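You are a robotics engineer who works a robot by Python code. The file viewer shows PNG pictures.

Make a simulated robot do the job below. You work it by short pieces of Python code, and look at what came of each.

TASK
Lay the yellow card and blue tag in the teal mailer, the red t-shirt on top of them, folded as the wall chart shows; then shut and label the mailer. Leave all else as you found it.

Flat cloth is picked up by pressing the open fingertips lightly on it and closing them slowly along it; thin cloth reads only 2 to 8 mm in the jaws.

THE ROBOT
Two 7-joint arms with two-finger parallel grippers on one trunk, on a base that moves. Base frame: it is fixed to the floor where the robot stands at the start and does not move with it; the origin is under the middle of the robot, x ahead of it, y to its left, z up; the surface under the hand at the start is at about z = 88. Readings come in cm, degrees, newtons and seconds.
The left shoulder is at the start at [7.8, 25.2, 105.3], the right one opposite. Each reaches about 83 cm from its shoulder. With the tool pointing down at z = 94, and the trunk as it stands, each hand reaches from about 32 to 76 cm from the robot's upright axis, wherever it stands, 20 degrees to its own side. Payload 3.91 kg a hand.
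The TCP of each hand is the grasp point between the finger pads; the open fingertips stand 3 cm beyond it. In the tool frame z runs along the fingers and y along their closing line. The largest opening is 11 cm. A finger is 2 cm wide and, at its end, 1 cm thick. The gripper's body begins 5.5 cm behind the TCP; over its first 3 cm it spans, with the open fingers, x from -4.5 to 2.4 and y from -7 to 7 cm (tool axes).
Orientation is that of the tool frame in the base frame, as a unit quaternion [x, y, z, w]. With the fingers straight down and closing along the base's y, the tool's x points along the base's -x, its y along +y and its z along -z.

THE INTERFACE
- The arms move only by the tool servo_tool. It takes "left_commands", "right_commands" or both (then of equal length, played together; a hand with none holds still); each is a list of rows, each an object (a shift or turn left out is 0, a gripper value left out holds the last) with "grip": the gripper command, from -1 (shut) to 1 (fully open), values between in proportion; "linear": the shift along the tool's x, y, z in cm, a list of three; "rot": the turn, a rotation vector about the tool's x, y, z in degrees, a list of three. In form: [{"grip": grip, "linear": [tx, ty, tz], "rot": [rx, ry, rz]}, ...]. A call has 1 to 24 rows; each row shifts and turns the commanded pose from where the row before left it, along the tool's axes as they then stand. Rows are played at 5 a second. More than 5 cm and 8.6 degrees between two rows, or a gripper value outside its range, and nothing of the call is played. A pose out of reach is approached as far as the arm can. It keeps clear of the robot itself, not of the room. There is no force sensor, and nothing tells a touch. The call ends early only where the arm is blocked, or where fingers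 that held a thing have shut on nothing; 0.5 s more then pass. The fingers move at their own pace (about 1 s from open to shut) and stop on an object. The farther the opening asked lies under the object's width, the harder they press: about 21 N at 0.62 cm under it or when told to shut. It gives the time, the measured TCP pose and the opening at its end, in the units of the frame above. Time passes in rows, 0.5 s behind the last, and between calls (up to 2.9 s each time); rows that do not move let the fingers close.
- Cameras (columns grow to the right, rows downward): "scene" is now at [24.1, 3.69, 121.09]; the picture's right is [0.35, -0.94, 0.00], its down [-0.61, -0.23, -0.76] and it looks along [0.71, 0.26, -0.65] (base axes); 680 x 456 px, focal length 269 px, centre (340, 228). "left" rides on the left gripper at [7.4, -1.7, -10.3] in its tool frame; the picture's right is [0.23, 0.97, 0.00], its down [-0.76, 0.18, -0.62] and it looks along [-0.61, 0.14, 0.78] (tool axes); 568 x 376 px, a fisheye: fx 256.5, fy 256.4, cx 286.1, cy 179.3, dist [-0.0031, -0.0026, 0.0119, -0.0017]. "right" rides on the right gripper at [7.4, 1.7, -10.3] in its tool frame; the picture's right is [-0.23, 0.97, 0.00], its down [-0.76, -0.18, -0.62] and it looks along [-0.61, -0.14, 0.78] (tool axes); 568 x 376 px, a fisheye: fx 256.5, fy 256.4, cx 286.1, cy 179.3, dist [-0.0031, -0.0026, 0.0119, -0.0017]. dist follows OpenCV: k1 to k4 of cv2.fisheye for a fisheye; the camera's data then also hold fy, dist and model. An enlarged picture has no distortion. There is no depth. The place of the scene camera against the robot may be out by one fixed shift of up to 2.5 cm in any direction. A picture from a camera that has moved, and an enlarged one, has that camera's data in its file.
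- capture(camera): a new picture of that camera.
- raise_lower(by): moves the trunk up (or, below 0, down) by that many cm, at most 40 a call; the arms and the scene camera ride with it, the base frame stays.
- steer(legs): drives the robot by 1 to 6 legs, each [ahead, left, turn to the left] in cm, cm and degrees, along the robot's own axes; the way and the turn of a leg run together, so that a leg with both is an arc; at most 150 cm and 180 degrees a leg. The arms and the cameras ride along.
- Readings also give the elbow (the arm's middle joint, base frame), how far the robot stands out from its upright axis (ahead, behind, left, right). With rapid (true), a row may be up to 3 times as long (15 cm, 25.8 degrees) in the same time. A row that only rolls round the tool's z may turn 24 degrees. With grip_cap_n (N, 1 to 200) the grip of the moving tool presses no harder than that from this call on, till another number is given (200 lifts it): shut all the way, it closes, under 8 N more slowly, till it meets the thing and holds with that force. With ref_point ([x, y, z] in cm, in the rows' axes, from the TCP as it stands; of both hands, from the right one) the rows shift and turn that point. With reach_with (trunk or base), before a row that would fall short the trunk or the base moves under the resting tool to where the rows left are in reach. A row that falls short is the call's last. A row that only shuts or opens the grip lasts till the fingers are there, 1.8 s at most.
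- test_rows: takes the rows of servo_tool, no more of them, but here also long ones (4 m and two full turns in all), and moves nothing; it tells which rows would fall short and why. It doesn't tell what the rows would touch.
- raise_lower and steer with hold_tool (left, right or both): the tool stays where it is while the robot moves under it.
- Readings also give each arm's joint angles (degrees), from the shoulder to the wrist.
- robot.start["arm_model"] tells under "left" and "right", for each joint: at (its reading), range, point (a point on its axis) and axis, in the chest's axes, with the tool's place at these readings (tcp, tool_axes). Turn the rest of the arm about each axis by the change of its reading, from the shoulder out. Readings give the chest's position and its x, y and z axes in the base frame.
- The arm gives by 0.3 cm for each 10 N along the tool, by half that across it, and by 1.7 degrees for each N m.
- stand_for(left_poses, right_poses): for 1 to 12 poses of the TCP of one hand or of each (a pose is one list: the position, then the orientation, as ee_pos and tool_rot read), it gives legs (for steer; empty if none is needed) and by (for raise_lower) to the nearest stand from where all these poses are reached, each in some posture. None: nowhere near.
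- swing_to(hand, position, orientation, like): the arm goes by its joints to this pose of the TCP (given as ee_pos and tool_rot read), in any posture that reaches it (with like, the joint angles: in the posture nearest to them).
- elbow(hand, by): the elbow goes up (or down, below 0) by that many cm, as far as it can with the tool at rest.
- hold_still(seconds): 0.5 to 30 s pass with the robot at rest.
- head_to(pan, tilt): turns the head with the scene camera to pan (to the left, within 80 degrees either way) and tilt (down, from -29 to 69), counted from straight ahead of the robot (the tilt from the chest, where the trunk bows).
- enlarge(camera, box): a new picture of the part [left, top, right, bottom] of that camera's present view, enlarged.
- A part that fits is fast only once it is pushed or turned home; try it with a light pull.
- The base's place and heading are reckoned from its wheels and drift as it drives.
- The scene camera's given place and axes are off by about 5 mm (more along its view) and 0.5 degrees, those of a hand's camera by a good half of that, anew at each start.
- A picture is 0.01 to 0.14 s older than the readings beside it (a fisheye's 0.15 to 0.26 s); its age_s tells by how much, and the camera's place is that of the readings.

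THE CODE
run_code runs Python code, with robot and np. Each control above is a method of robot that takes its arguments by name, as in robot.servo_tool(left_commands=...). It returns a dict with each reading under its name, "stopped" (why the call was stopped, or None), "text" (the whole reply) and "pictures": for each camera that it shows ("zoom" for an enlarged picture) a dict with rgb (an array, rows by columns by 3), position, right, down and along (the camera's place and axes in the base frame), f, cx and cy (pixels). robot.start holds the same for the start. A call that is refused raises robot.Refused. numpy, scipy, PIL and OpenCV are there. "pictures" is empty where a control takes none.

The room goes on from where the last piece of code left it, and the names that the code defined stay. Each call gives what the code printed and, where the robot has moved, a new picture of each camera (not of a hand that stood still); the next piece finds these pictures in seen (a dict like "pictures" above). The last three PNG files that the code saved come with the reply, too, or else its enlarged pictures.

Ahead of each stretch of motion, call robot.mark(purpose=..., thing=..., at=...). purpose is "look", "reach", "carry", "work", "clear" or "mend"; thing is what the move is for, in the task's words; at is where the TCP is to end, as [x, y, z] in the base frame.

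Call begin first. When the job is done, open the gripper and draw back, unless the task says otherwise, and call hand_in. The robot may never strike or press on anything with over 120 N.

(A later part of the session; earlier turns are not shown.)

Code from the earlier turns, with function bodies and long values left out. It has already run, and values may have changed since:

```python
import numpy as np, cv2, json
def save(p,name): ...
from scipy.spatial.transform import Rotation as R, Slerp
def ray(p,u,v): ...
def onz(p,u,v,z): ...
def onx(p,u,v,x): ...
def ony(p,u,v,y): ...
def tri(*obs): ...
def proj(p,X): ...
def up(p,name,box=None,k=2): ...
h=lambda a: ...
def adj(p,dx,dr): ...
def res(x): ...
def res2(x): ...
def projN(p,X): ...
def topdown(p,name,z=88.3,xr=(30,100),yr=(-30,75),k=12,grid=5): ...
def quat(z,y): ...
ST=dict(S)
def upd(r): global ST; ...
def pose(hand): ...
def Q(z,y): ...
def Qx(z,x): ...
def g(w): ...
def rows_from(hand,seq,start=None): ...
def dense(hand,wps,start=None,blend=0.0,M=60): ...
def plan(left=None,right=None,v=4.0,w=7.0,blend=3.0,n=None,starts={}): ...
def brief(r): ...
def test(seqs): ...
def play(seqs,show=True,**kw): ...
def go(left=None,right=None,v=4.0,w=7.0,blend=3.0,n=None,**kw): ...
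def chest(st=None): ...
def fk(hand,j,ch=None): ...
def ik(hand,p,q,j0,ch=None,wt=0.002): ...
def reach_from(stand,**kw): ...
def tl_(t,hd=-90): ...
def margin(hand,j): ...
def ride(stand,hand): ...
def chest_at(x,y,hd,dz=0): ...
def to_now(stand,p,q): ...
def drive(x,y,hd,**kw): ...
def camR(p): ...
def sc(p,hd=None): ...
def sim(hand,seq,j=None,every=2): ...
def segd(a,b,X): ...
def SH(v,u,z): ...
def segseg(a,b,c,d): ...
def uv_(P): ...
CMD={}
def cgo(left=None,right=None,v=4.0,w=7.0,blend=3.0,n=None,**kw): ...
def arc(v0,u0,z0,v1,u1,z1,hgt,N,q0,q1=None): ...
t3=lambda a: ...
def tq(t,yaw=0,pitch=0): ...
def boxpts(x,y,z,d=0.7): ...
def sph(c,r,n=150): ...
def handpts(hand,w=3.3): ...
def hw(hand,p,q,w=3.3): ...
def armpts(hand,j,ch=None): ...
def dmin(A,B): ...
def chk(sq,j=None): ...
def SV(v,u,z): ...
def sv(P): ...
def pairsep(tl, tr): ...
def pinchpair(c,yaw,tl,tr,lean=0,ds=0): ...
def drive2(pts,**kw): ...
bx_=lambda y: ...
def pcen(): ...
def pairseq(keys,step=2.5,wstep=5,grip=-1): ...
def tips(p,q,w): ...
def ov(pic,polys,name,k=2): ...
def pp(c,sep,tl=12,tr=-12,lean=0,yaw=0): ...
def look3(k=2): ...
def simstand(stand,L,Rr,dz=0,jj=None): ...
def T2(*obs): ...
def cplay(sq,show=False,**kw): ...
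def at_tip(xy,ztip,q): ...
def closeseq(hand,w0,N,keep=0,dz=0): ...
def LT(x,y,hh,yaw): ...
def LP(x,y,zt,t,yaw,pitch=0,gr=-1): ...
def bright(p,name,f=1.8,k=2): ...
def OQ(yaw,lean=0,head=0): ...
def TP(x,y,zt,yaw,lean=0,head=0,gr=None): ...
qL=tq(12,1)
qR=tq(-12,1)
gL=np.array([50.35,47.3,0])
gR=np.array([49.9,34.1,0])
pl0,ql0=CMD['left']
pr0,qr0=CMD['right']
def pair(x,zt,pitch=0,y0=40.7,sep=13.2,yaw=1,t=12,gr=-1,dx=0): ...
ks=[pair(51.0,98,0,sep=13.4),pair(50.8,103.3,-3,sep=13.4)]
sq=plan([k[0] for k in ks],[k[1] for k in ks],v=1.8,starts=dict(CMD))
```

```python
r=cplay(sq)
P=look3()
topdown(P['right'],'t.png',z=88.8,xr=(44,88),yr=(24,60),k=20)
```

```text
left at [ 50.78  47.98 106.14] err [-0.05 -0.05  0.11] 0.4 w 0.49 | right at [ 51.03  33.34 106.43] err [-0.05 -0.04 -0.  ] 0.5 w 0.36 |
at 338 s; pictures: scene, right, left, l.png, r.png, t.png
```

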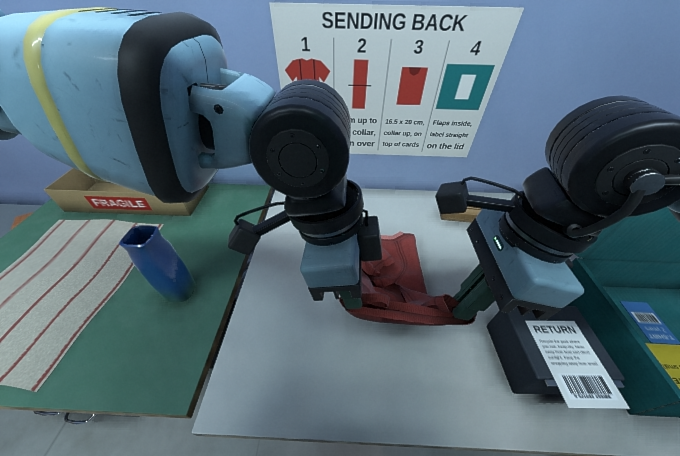

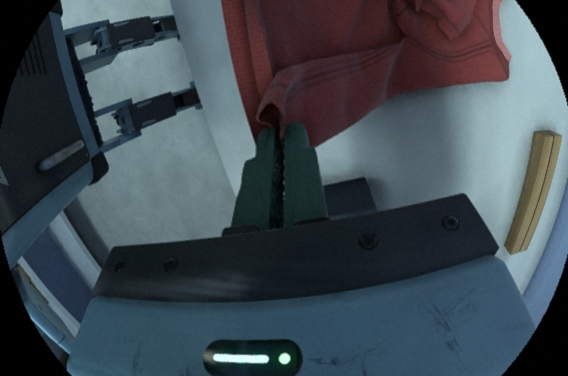

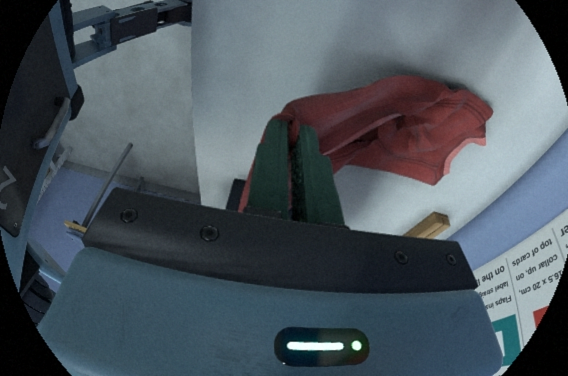

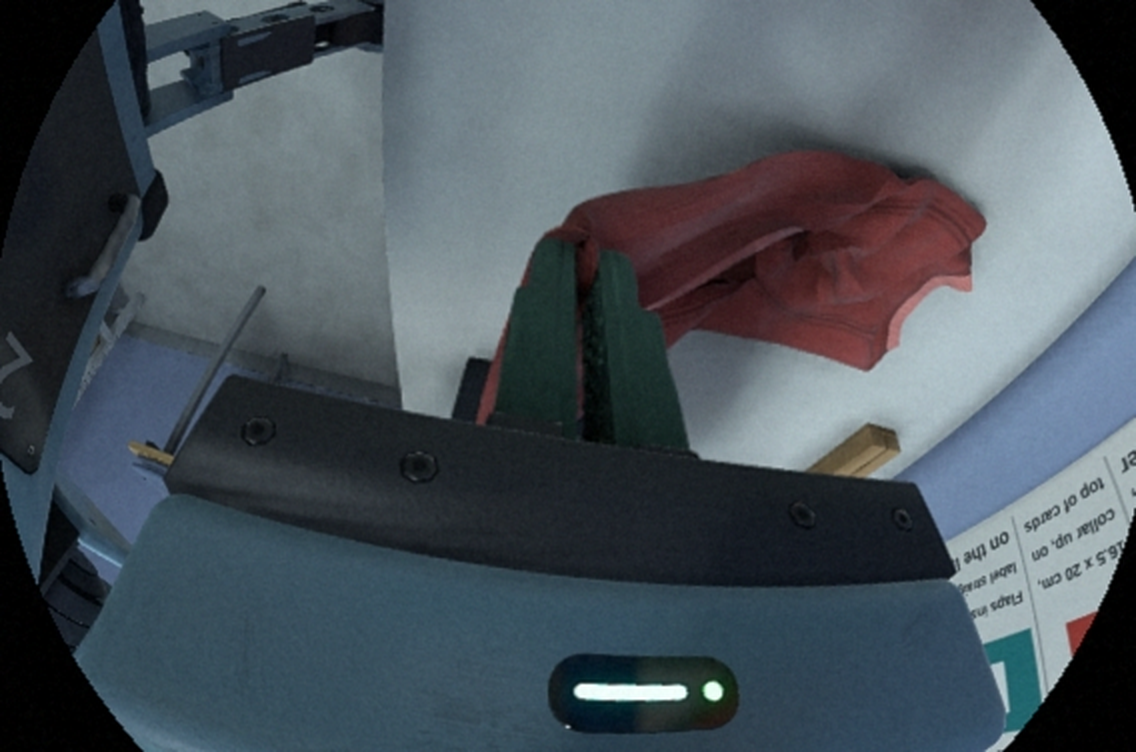

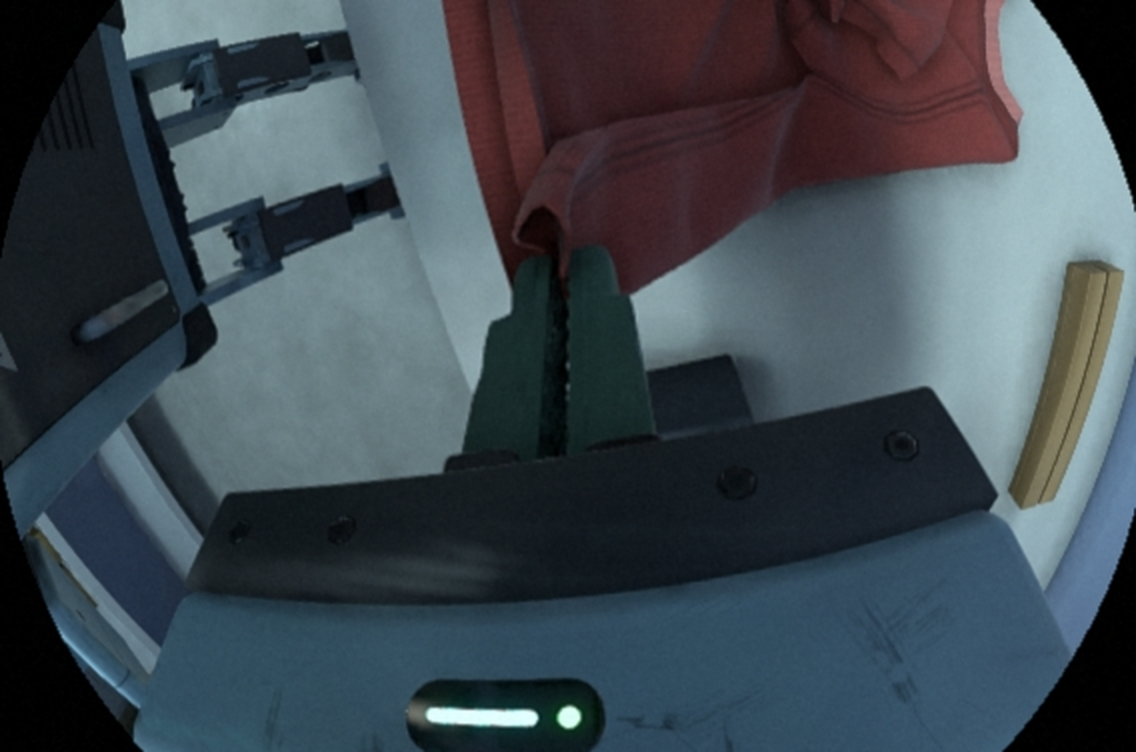

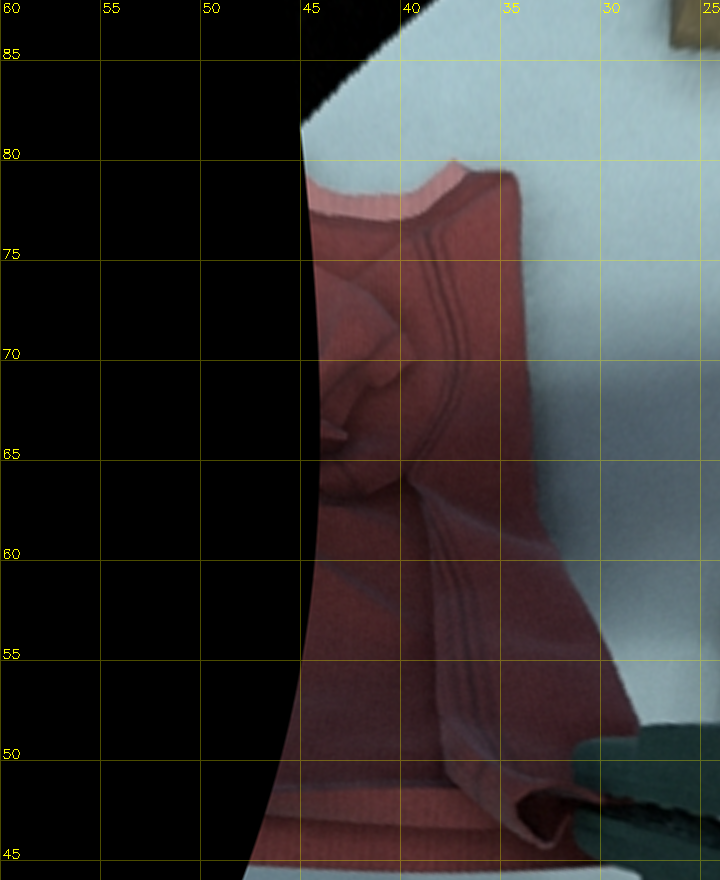

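```python
ks=[pair(43.3,103.6,-22,sep=13.4)]
sq=plan([k[0] for k in ks],[k[1] for k in ks],v=1.6,w=5,starts=dict(CMD));test(sq);chk(sq)
ks2=ks+[pair(53,102.7,-22),pair(62,97,-20),pair(65.5,90.5,-18),pair(70,89,-8),pair(67.5,89,-15)]
s2=plan([k[0] for k in ks2],[k[1] for k in ks2],v=3,w=7,starts=dict(CMD));test(s2)
simstand(ST['robot x, y, heading'],[k[0] for k in ks2],[k[1] for k in ks2])
```

```text
TEST 6 rows: every row is in reach
clear [4.6, 4.6, 4.6, 4.6, 4.6, 4.6]
{'left': array([124.,  23., -98., 116., 123., -70.,  -2.]), 'right': array([125.,  46., -99., 126., -57.,  78., -12.])}
TEST 16 rows: every row is in reach
l [44.0, 48.0, 106.0] 0.0 elb [48.0, 83.0, 127.0] lid 34.3 vase 15.7 r [45.0, 33.0, 107.0] 0.0 elb [43.0, -0.0, 126.0] lid 13.4 vase 38.4 aa 4.6
l [54.0, 48.0, 105.0] 0.0 elb [49.0, 81.0, 125.0] lid 31.7 vase 13.6 r [54.0, 33.0, 106.0] 0.0 elb [46.0, 3.0, 125.0] lid 7.7 vase 37.5 aa 4.4
l [63.0, 48.0, 100.0] 0.0 elb [51.0, 76.0, 121.0] lid 31.3 vase 10.1 r [63.0, 33.0, 100.0] 0.0 elb [49.0, 7.0, 122.0] lid 3.0 vase 37.4 aa 4.4
l [66.0, 48.0, 93.0] 0.0 elb [51.0, 73.0, 118.0] lid 31.3 vase 7.4 r [67.0, 33.0, 93.0] 0.0 elb [50.0, 10.0, 118.0] lid 1.9 vase 37.6 aa 4.4
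l [70.0, 48.0, 92.0] 0.0 elb [51.0, 72.0, 117.0] lid 31.4 vase 7.8 r [71.0, 33.0, 92.0] 0.0 elb [50.0, 11.0, 118.0] lid 1.9 vase 38.2 aa 4.4
l [68.0, 48.0, 92.0] 0.0 elb [51.0, 72.0, 117.0] lid 31.4 vase 7.4 r [68.0, 33.0, 92.0] 0.0 elb [50.0, 11.0, 118.0] lid 2.0 vase 37.9 aa 4.4
{'left': array([ 106.,    5., -105.,   54.,  115.,  -77.,  -44.]), 'right': array([ 107.,   24., -104.,   68.,  -67.,   79.,  -49.])}
at 338 s; pictures: scene
```

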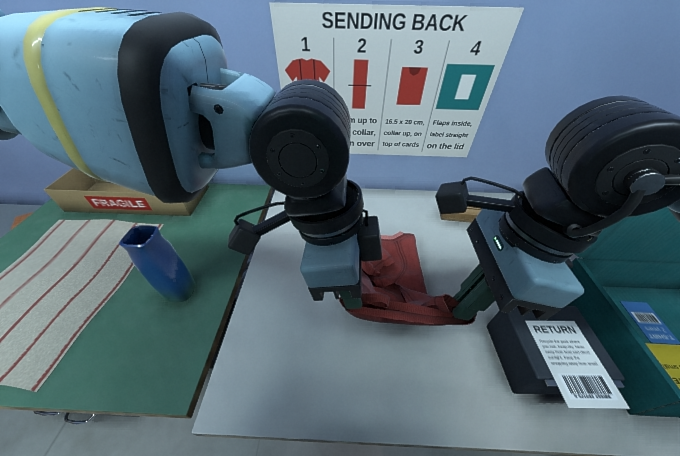

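```python
def pair(x,zt,pitch=0,y0=40.7,sep=13.2,yaw=1,tl=12,tr=-12,gr=-1,dx=0):
    Rz=R.from_euler('z',yaw,degrees=True);o=[]
    for sg,dz,t in((1,-0.2,tl),(-1,0.2,tr)):
        q=tq(t,yaw,pitch);c=np.array([x,y0,0])+Rz.apply([sg*dx,sg*sep/2,0]);o.append((at_tip(c,zt+dz,q),q,gr))
    return o
ks=[pair(43.3,103.6,-22,sep=13.4,tl=14,tr=-8)]
sq=plan([k[0] for k in ks],[k[1] for k in ks],v=1.6,w=5,starts=dict(CMD));test(sq);chk(sq)
r=cplay(sq)
P=look3();s=sc(P['scene'])
topdown(P['right'],'t.png',z=89.3,xr=(44,80),yr=(24,60),k=22)
topdown(P['left'],'l.png',z=89.0,xr=(44,80),yr=(24,60),k=22)
```

```text
TEST 6 rows: every row is in reach
clear [4.5, 4.4, 4.3, 4.1, 4.0, 3.9]
{'left': array([124.,  24., -98., 117., 123., -69.,  -2.]), 'right': array([126.,  43., -99., 125., -57.,  81., -11.])}
 left at [ 44.17  48.11 106.21] err [-0.09 -0.03  0.11] 0.1 w 0.48 | right at [ 44.52  33.56 106.55] err [-0.02 -0.04 -0.  ] 0.4 w 0.36 |
at 340 s; pictures: scene, right, left, r.png, t.png, l.png
```

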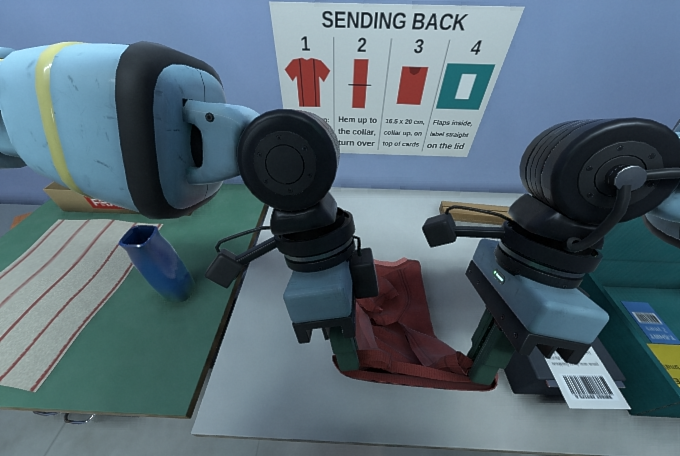

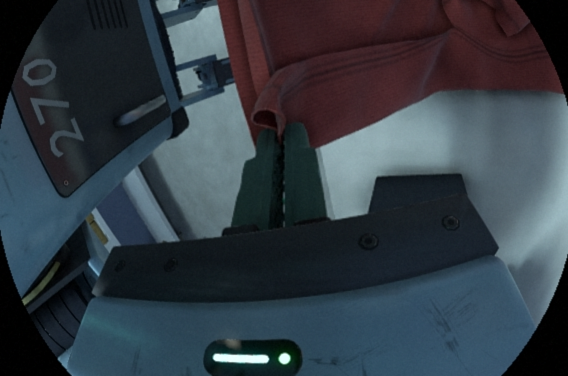

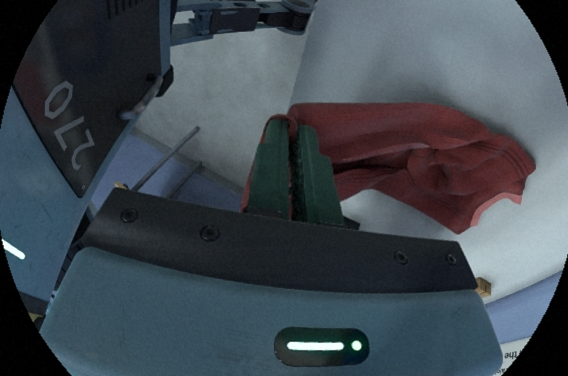

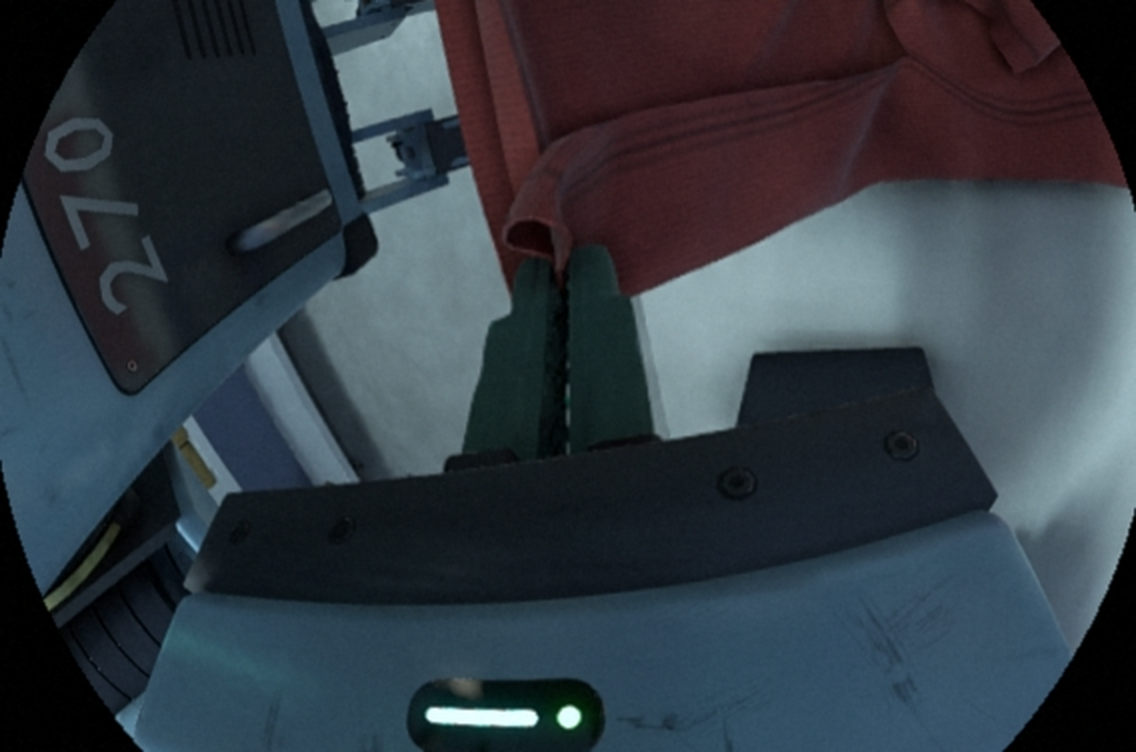

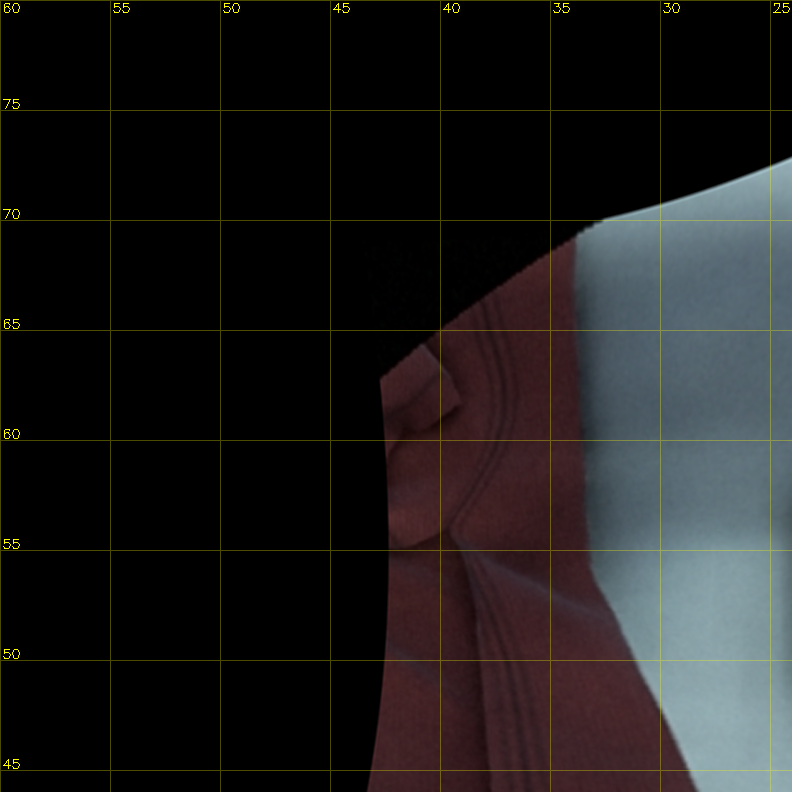

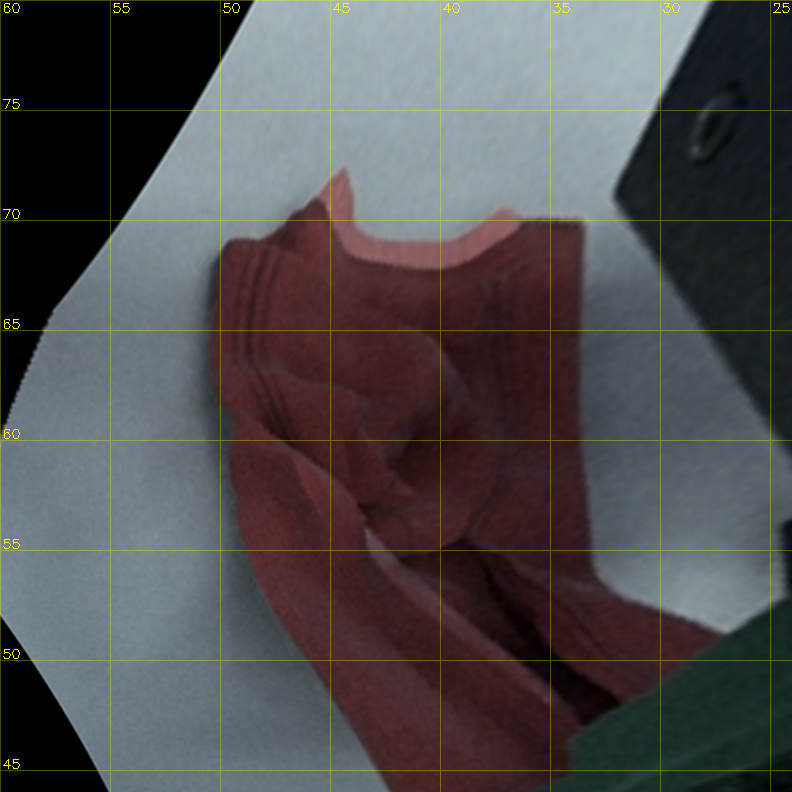

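```python
kw=dict(sep=13.4,tl=17,tr=-6,yaw=2.3)
ks=[pair(48,103.5,-22,y0=40.9,**kw),pair(53,102.4,-22,y0=41.1,**kw),pair(58,100,-22,y0=41.4,**kw),pair(61.8,96.6,-21,y0=41.7,**kw),pair(63.9,93.2,-20,y0=41.85,**kw),pair(64.5,90.9,-20,y0=41.9,**kw)]
sq=plan([k[0] for k in ks],[k[1] for k in ks],v=1.8,w=5,blend=1.5,starts=dict(CMD));test(sq);chk(sq)
simstand(ST['robot x, y, heading'],[k[0] for k in ks[2:]],[k[1] for k in ks[2:]])
```

```text
TEST 16 rows: every row is in reach
clear [4.0, 4.0, 4.0, 4.1, 4.1, 4.1, 4.1, 4.1, 4.1, 4.1, 4.1, 4.1, 4.1, 4.1, 4.1, 4.1]
{'left': array([ 107.,   13., -102.,   67.,  119.,  -76.,  -39.]), 'right': array([ 110.,   21., -105.,   70.,  -66.,   86.,  -45.])}
l [59.0, 49.0, 102.0] 0.0 elb [50.0, 81.0, 122.0] lid 33.2 vase 11.1 r [59.0, 34.0, 103.0] 0.0 elb [49.0, 8.0, 124.0] lid 6.3 vase 34.8 aa 4.1
l [63.0, 49.0, 99.0] 0.0 elb [50.0, 79.0, 120.0] lid 33.4 vase 9.0 r [63.0, 35.0, 100.0] 0.0 elb [50.0, 10.0, 122.0] lid 4.7 vase 34.6 aa 4.1
l [65.0, 49.0, 96.0] 0.0 elb [50.0, 78.0, 119.0] lid 33.4 vase 7.3 r [65.0, 35.0, 96.0] 0.0 elb [50.0, 12.0, 120.0] lid 4.4 vase 34.6 aa 4.1
l [65.0, 50.0, 93.0] 0.0 elb [50.0, 77.0, 117.0] lid 33.5 vase 6.2 r [66.0, 35.0, 94.0] 0.0 elb [51.0, 13.0, 119.0] lid 4.6 vase 34.6 aa 4.1
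{'left': array([ 107.,   13., -102.,   67.,  119.,  -76.,  -39.]), 'right': array([ 111.,   21., -105.,   70.,  -66.,   85.,  -45.])}
at 340 s; pictures: scene
```

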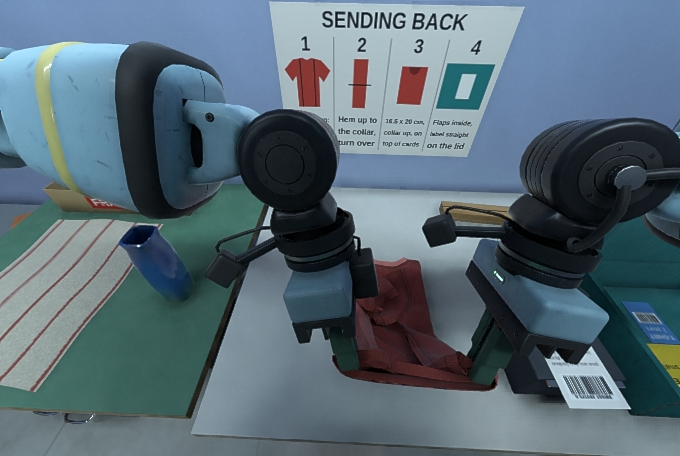

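```python
robot.mark(purpose='work',thing='red t-shirt, fold the hem up to the collar',at=list(ks[-1][0][0].round(1)))
r=cplay(sq);brief(r)
P=look3()
z=robot.enlarge(camera='scene',box=[320,230,470,370])['pictures']['zoom'];Z=sc(z);bright(z,'s.png',1.3)
```

```text
left at [65.11 49.43 93.56] err [-0.07 -0.08  0.16] 0.2 w 0.48 | right at [65.79 35.01 93.96] err [-0.01  0.08  0.06] 0.5 w 0.36 |
t 343.3 stopped None
  left [65.11, 49.43, 93.56] [0.657, 0.719, -0.225, -0.015] w 0.48 elb [50.51, 77.12, 117.4] j [107.4, 13.2, -102.4, 66.4, 119.7, -75.6, -39.0]
  right [65.79, 35.01, 93.96] [0.685, 0.705, -0.088, -0.159] w 0.36 elb [50.49, 12.6, 118.99] j [110.4, 21.1, -105.4, 70.0, -65.6, 85.5, -45.7]
  base [13.51, 46.5, 1.0] chest [16.04, 46.6, 120.27]
at 343 s; pictures: scene, right, left, l.png, r.png, s.png
```

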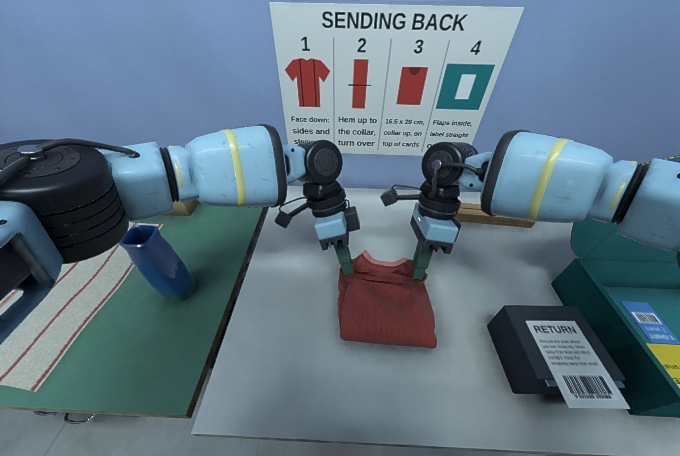

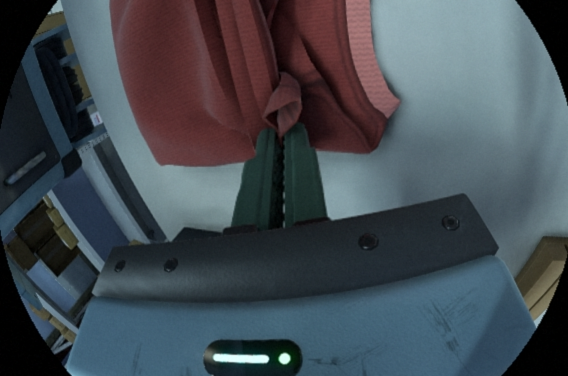

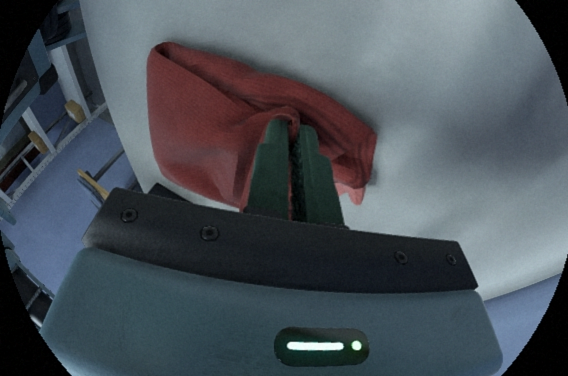

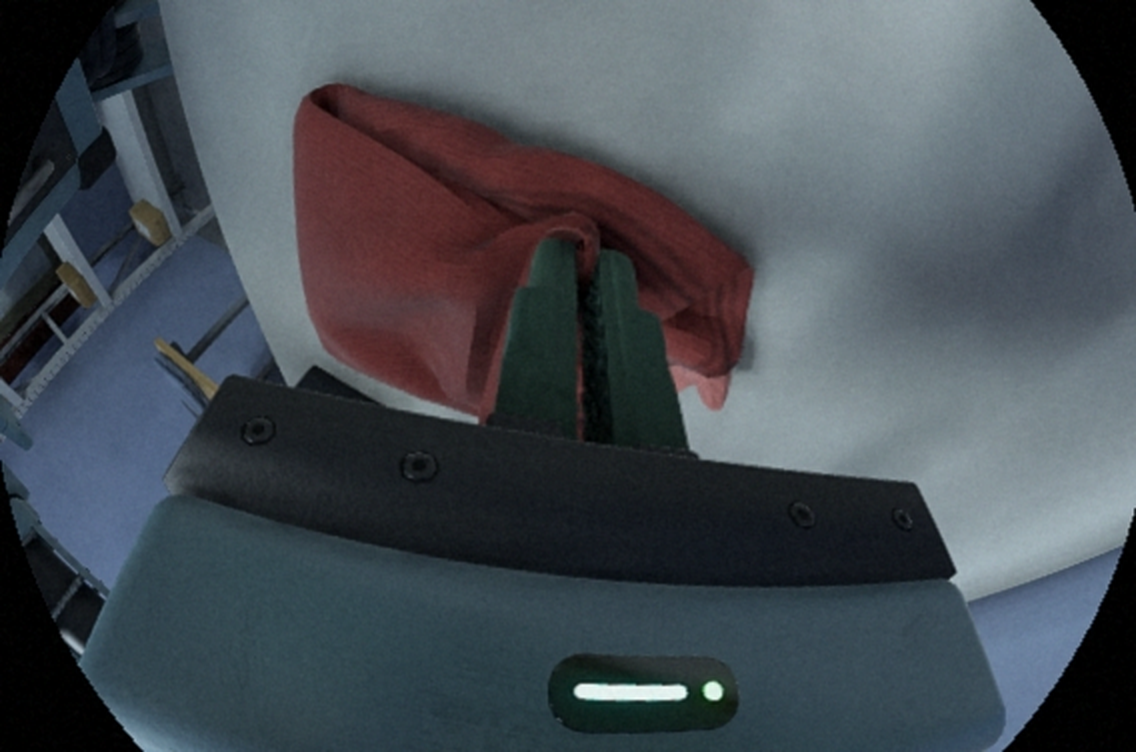

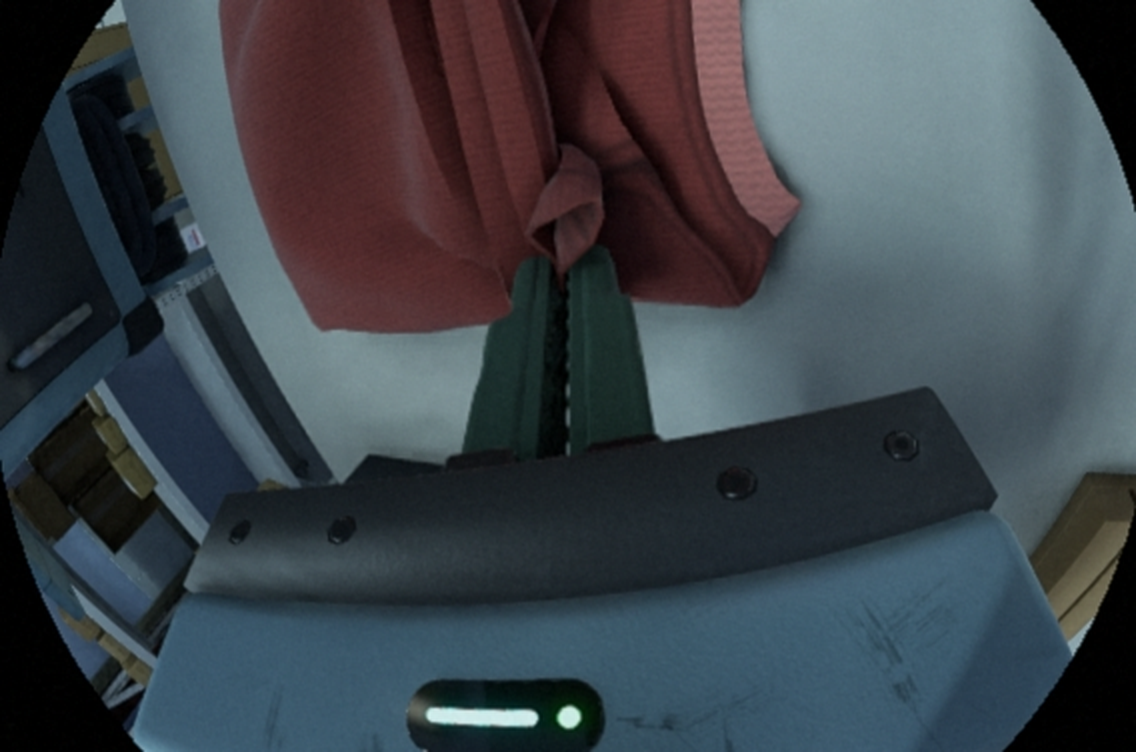

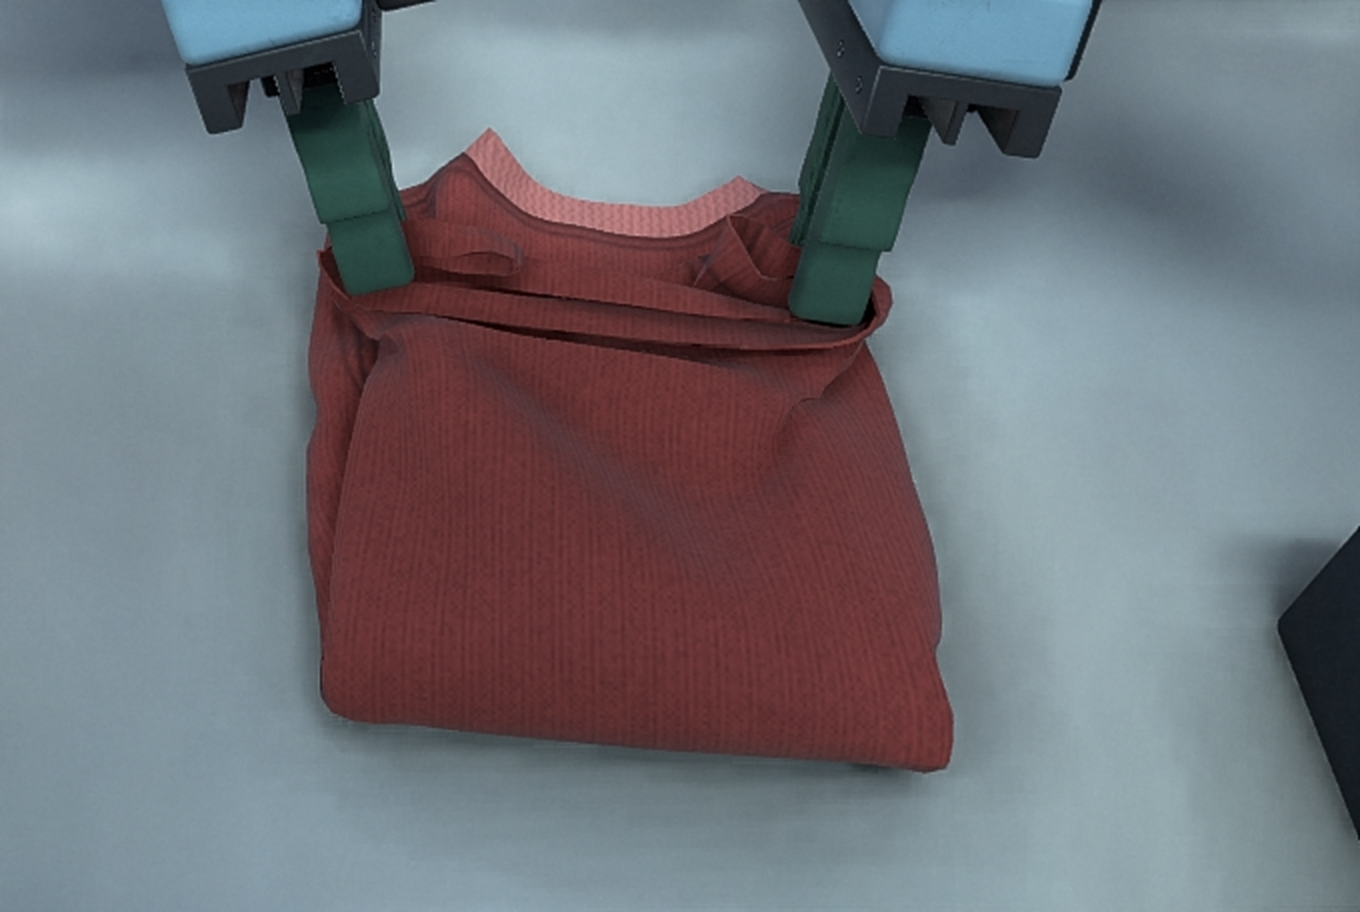

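```python
for nm,px,zz in(('noseL',(330,712),89.0),('noseR',(948,765),89.0),('noseM',(640,752),89.0),('RcollarTip',(740,177),88.8),('Lcollar',(490,128),90.5),('R side',(940,600),89.8),('L side',(308,480),89.0)):print(nm,onz(Z,*h(px),zz).round(2))
print('Rcorner',onz(P['right'],*h((745,303)),89.5).round(2),'Rcollar',onz(P['right'],*h((800,203)),88.8).round(2),'nose',onz(P['right'],*h((320,328)),89.5).round(2))
print('Lcorner',onz(P['left'],*h((751,270)),89.2).round(2),'nose',onz(P['left'],*h((305,100)),89.2).round(2))
```

```text
noseL [51.44 49.13 89.  ]
noseR [51.65 33.16 89.  ]
noseM [51.2  41.06 89.  ]
RcollarTip [70.95 37.   88.8 ]
Lcollar [70.77 45.57 90.5 ]
R side [55.77 32.94 89.8 ]
L side [58.08 50.38 89.  ]
Rcorner [69.68 33.79 89.5 ] Rcollar [71.38 36.79 88.8 ] nose [49.68 32.35 89.5 ]
Lcorner [68.74 50.64 89.2 ] nose [51.84 49.34 89.2 ]
at 343 s; pictures: none, as the robot has not moved
```

```python
robot.mark(purpose='reach',thing='red t-shirt, collar end for turning it over',at=[67.5,49.5,96])
sq={}
for k in('left','right'):
    p,q=CMD[k];ex=R.from_euler('z',2.3,degrees=True).apply([1,0,0]);t=17 if k=='left' else -6
    tip=p+q.apply([0,0,3]);o=[]
    for w,dx,dz,pi in((1.6,0.6,0,-20),(2.8,1.3,0.1,-19),(4.0,2.2,0.5,-16),(5.0,3.0,1.3,-13),(5.2,3.3,2.2,-10),(5.2,3.3,2.7,-8)):
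        qq=tq(t,2.3,pi);c=tip+ex*dx;o.append((at_tip(c,tip[2]+dz,qq),qq,g(w)))
    sq[k]=o
test(sq);r=cplay(sq)
P=look3()
z=robot.enlarge(camera='scene',box=[320,230,470,370])['pictures']['zoom'];Z=sc(z);bright(z,'s.png',1.3)
bright(P['left'],'l.png',1.4);bright(P['right'],'r.png',1.4)
```

```text
TEST 6 rows: every row is in reach
 left at [67.8  49.5  96.32] err [-0.09 -0.12  0.08] 0.2 w 5.02 | right at [68.46 35.1  96.76] err [-0.03  0.06  0.01] 0.6 w 5.03 |
at 345 s; pictures: scene, right, left, s.png, l.png, r.png
```

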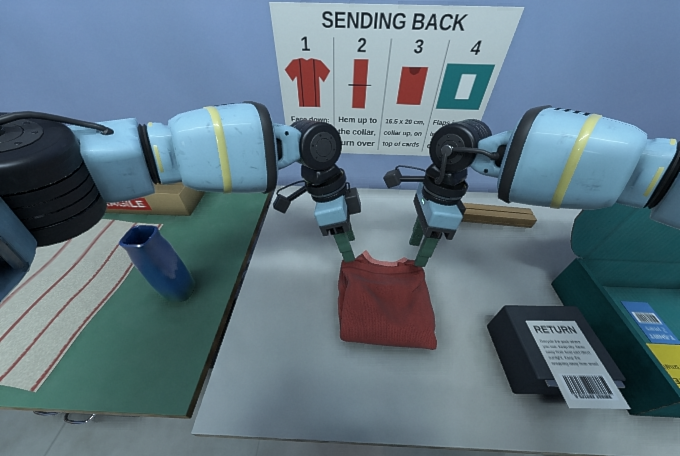

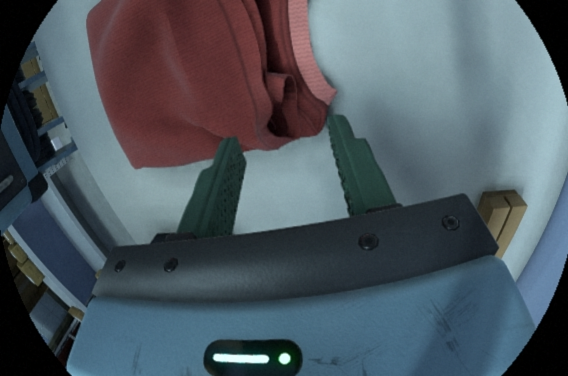

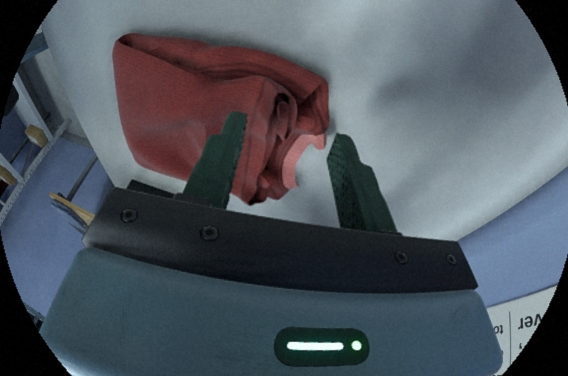

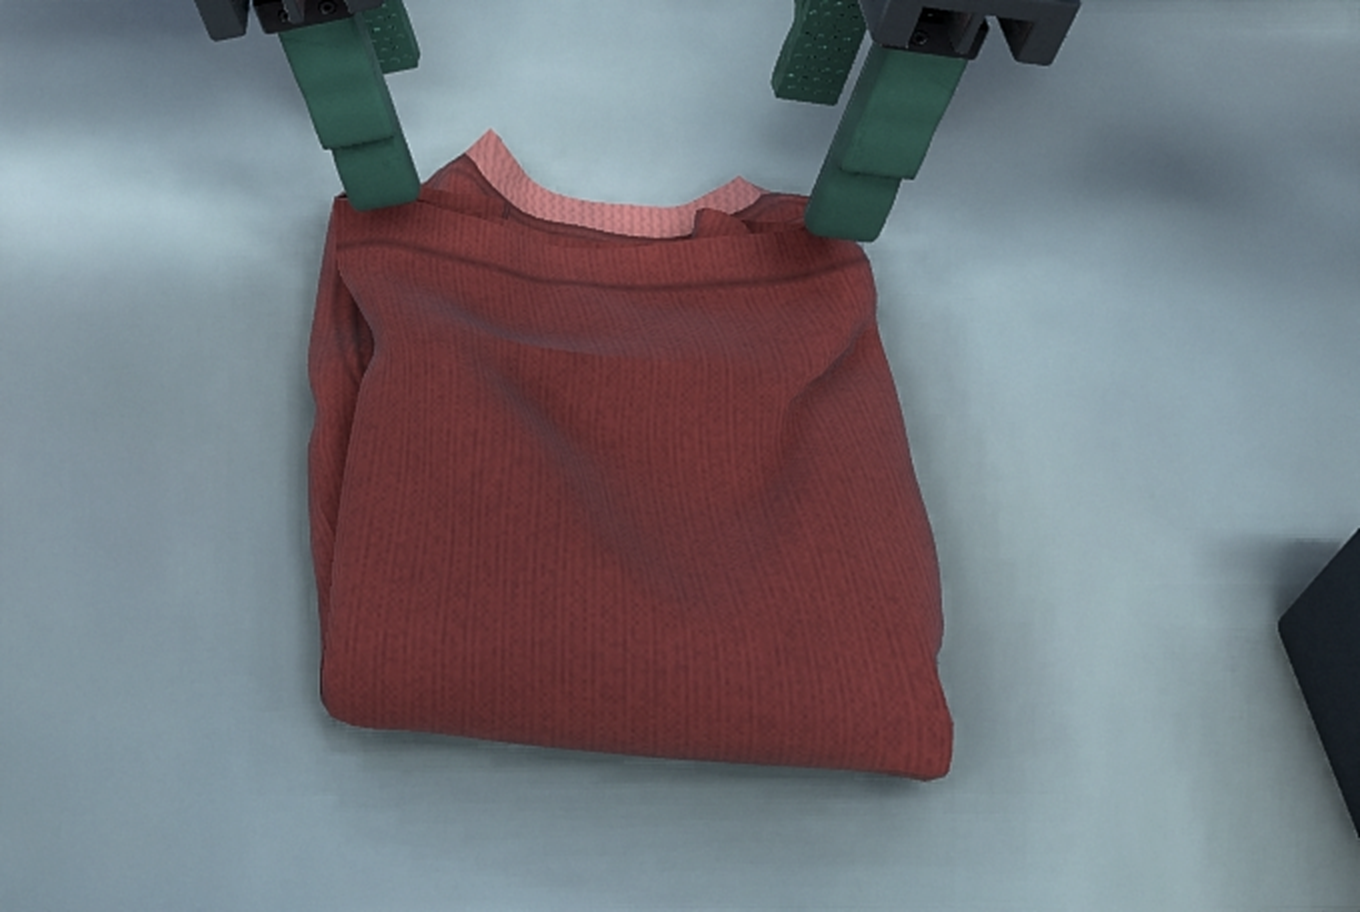

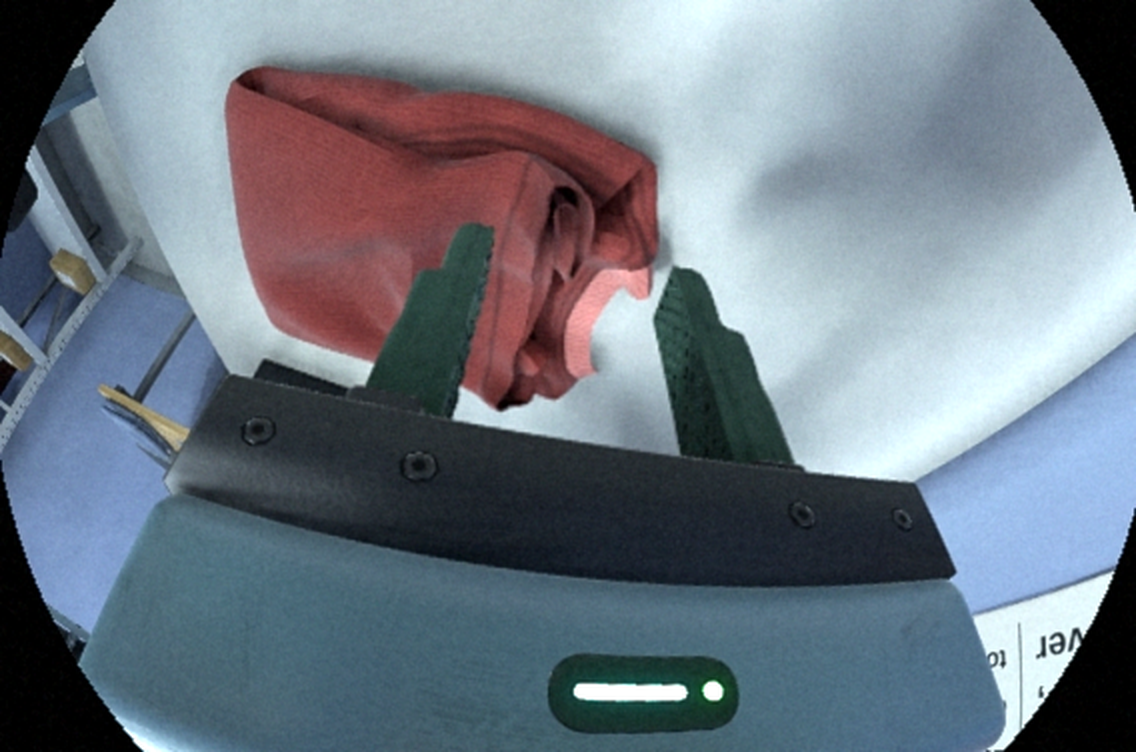

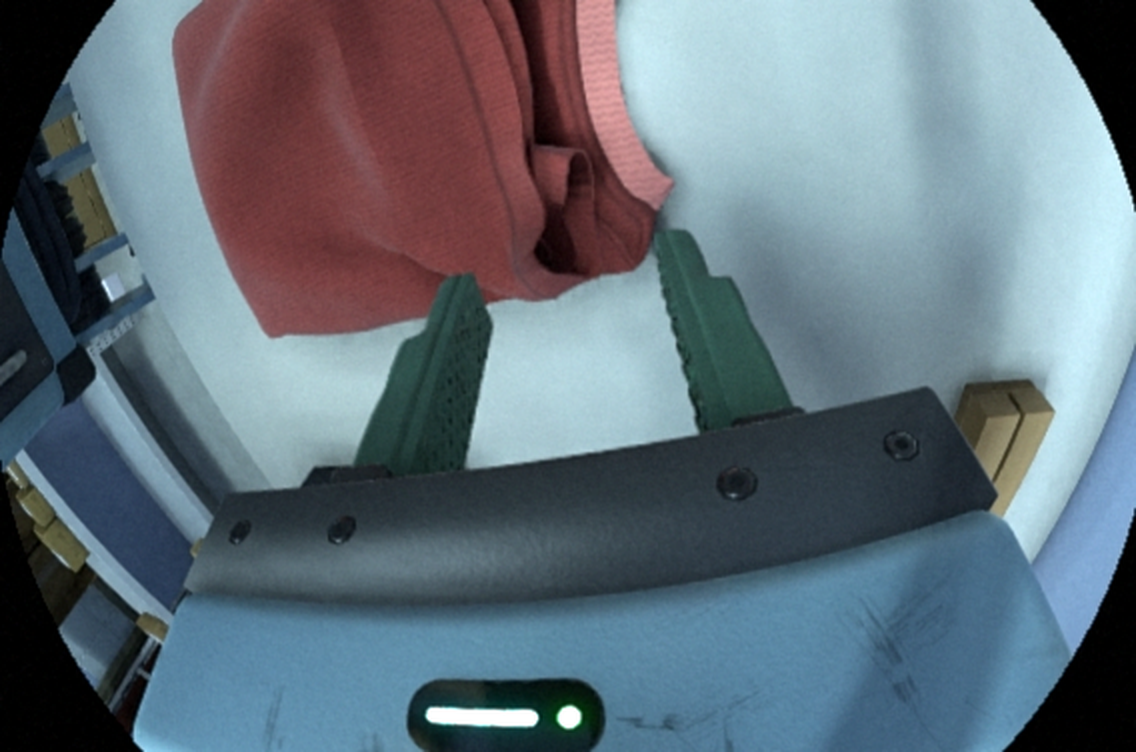

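```python
zl=robot.enlarge(camera='left',box=[220,50,360,220])['pictures']['zoom'];bright(zl,'l.png',1.5)
zr=robot.enlarge(camera='right',box=[220,30,360,170])['pictures']['zoom'];bright(zr,'r.png',1.5)
print('L hem corner',T2((Z,(336,198)),(P['left'],(568,188))))
print('R flap end',T2((Z,(697,209)),(P['right'],(583,150))))
print('R flap end',T2((Z,(697,209)),(P['left'],(533,358))))
print('R hem top',T2((P['left'],(500,408)),(P['right'],(533,255))))
print('R corner',T2((P['left'],(561,397)),(P['right'],(640,268))))
print('R collar',T2((P['left'],(598,372)),(P['right'],(674,183))),T2((Z,(740,177)),(P['right'],(674,183))))
```

```text
L hem corner (array([66.46, 50.32, 91.6 ]), [0.05, 0.05])
R flap end (array([68.43, 38.71, 90.03]), [0.08, 0.08])
R flap end (array([67.56, 39.11, 90.53]), [0.39, 0.39])
R hem top (array([66.41, 35.57, 91.49]), [0.09, 0.09])
R corner (array([69.65, 33.31, 88.28]), [0.08, 0.08])
R collar (array([71.17, 36.53, 87.91]), [0.14, 0.14]) (array([71.32, 36.8 , 88.4 ]), [0.11, 0.11])
at 345 s; pictures: l.png, r.png
```

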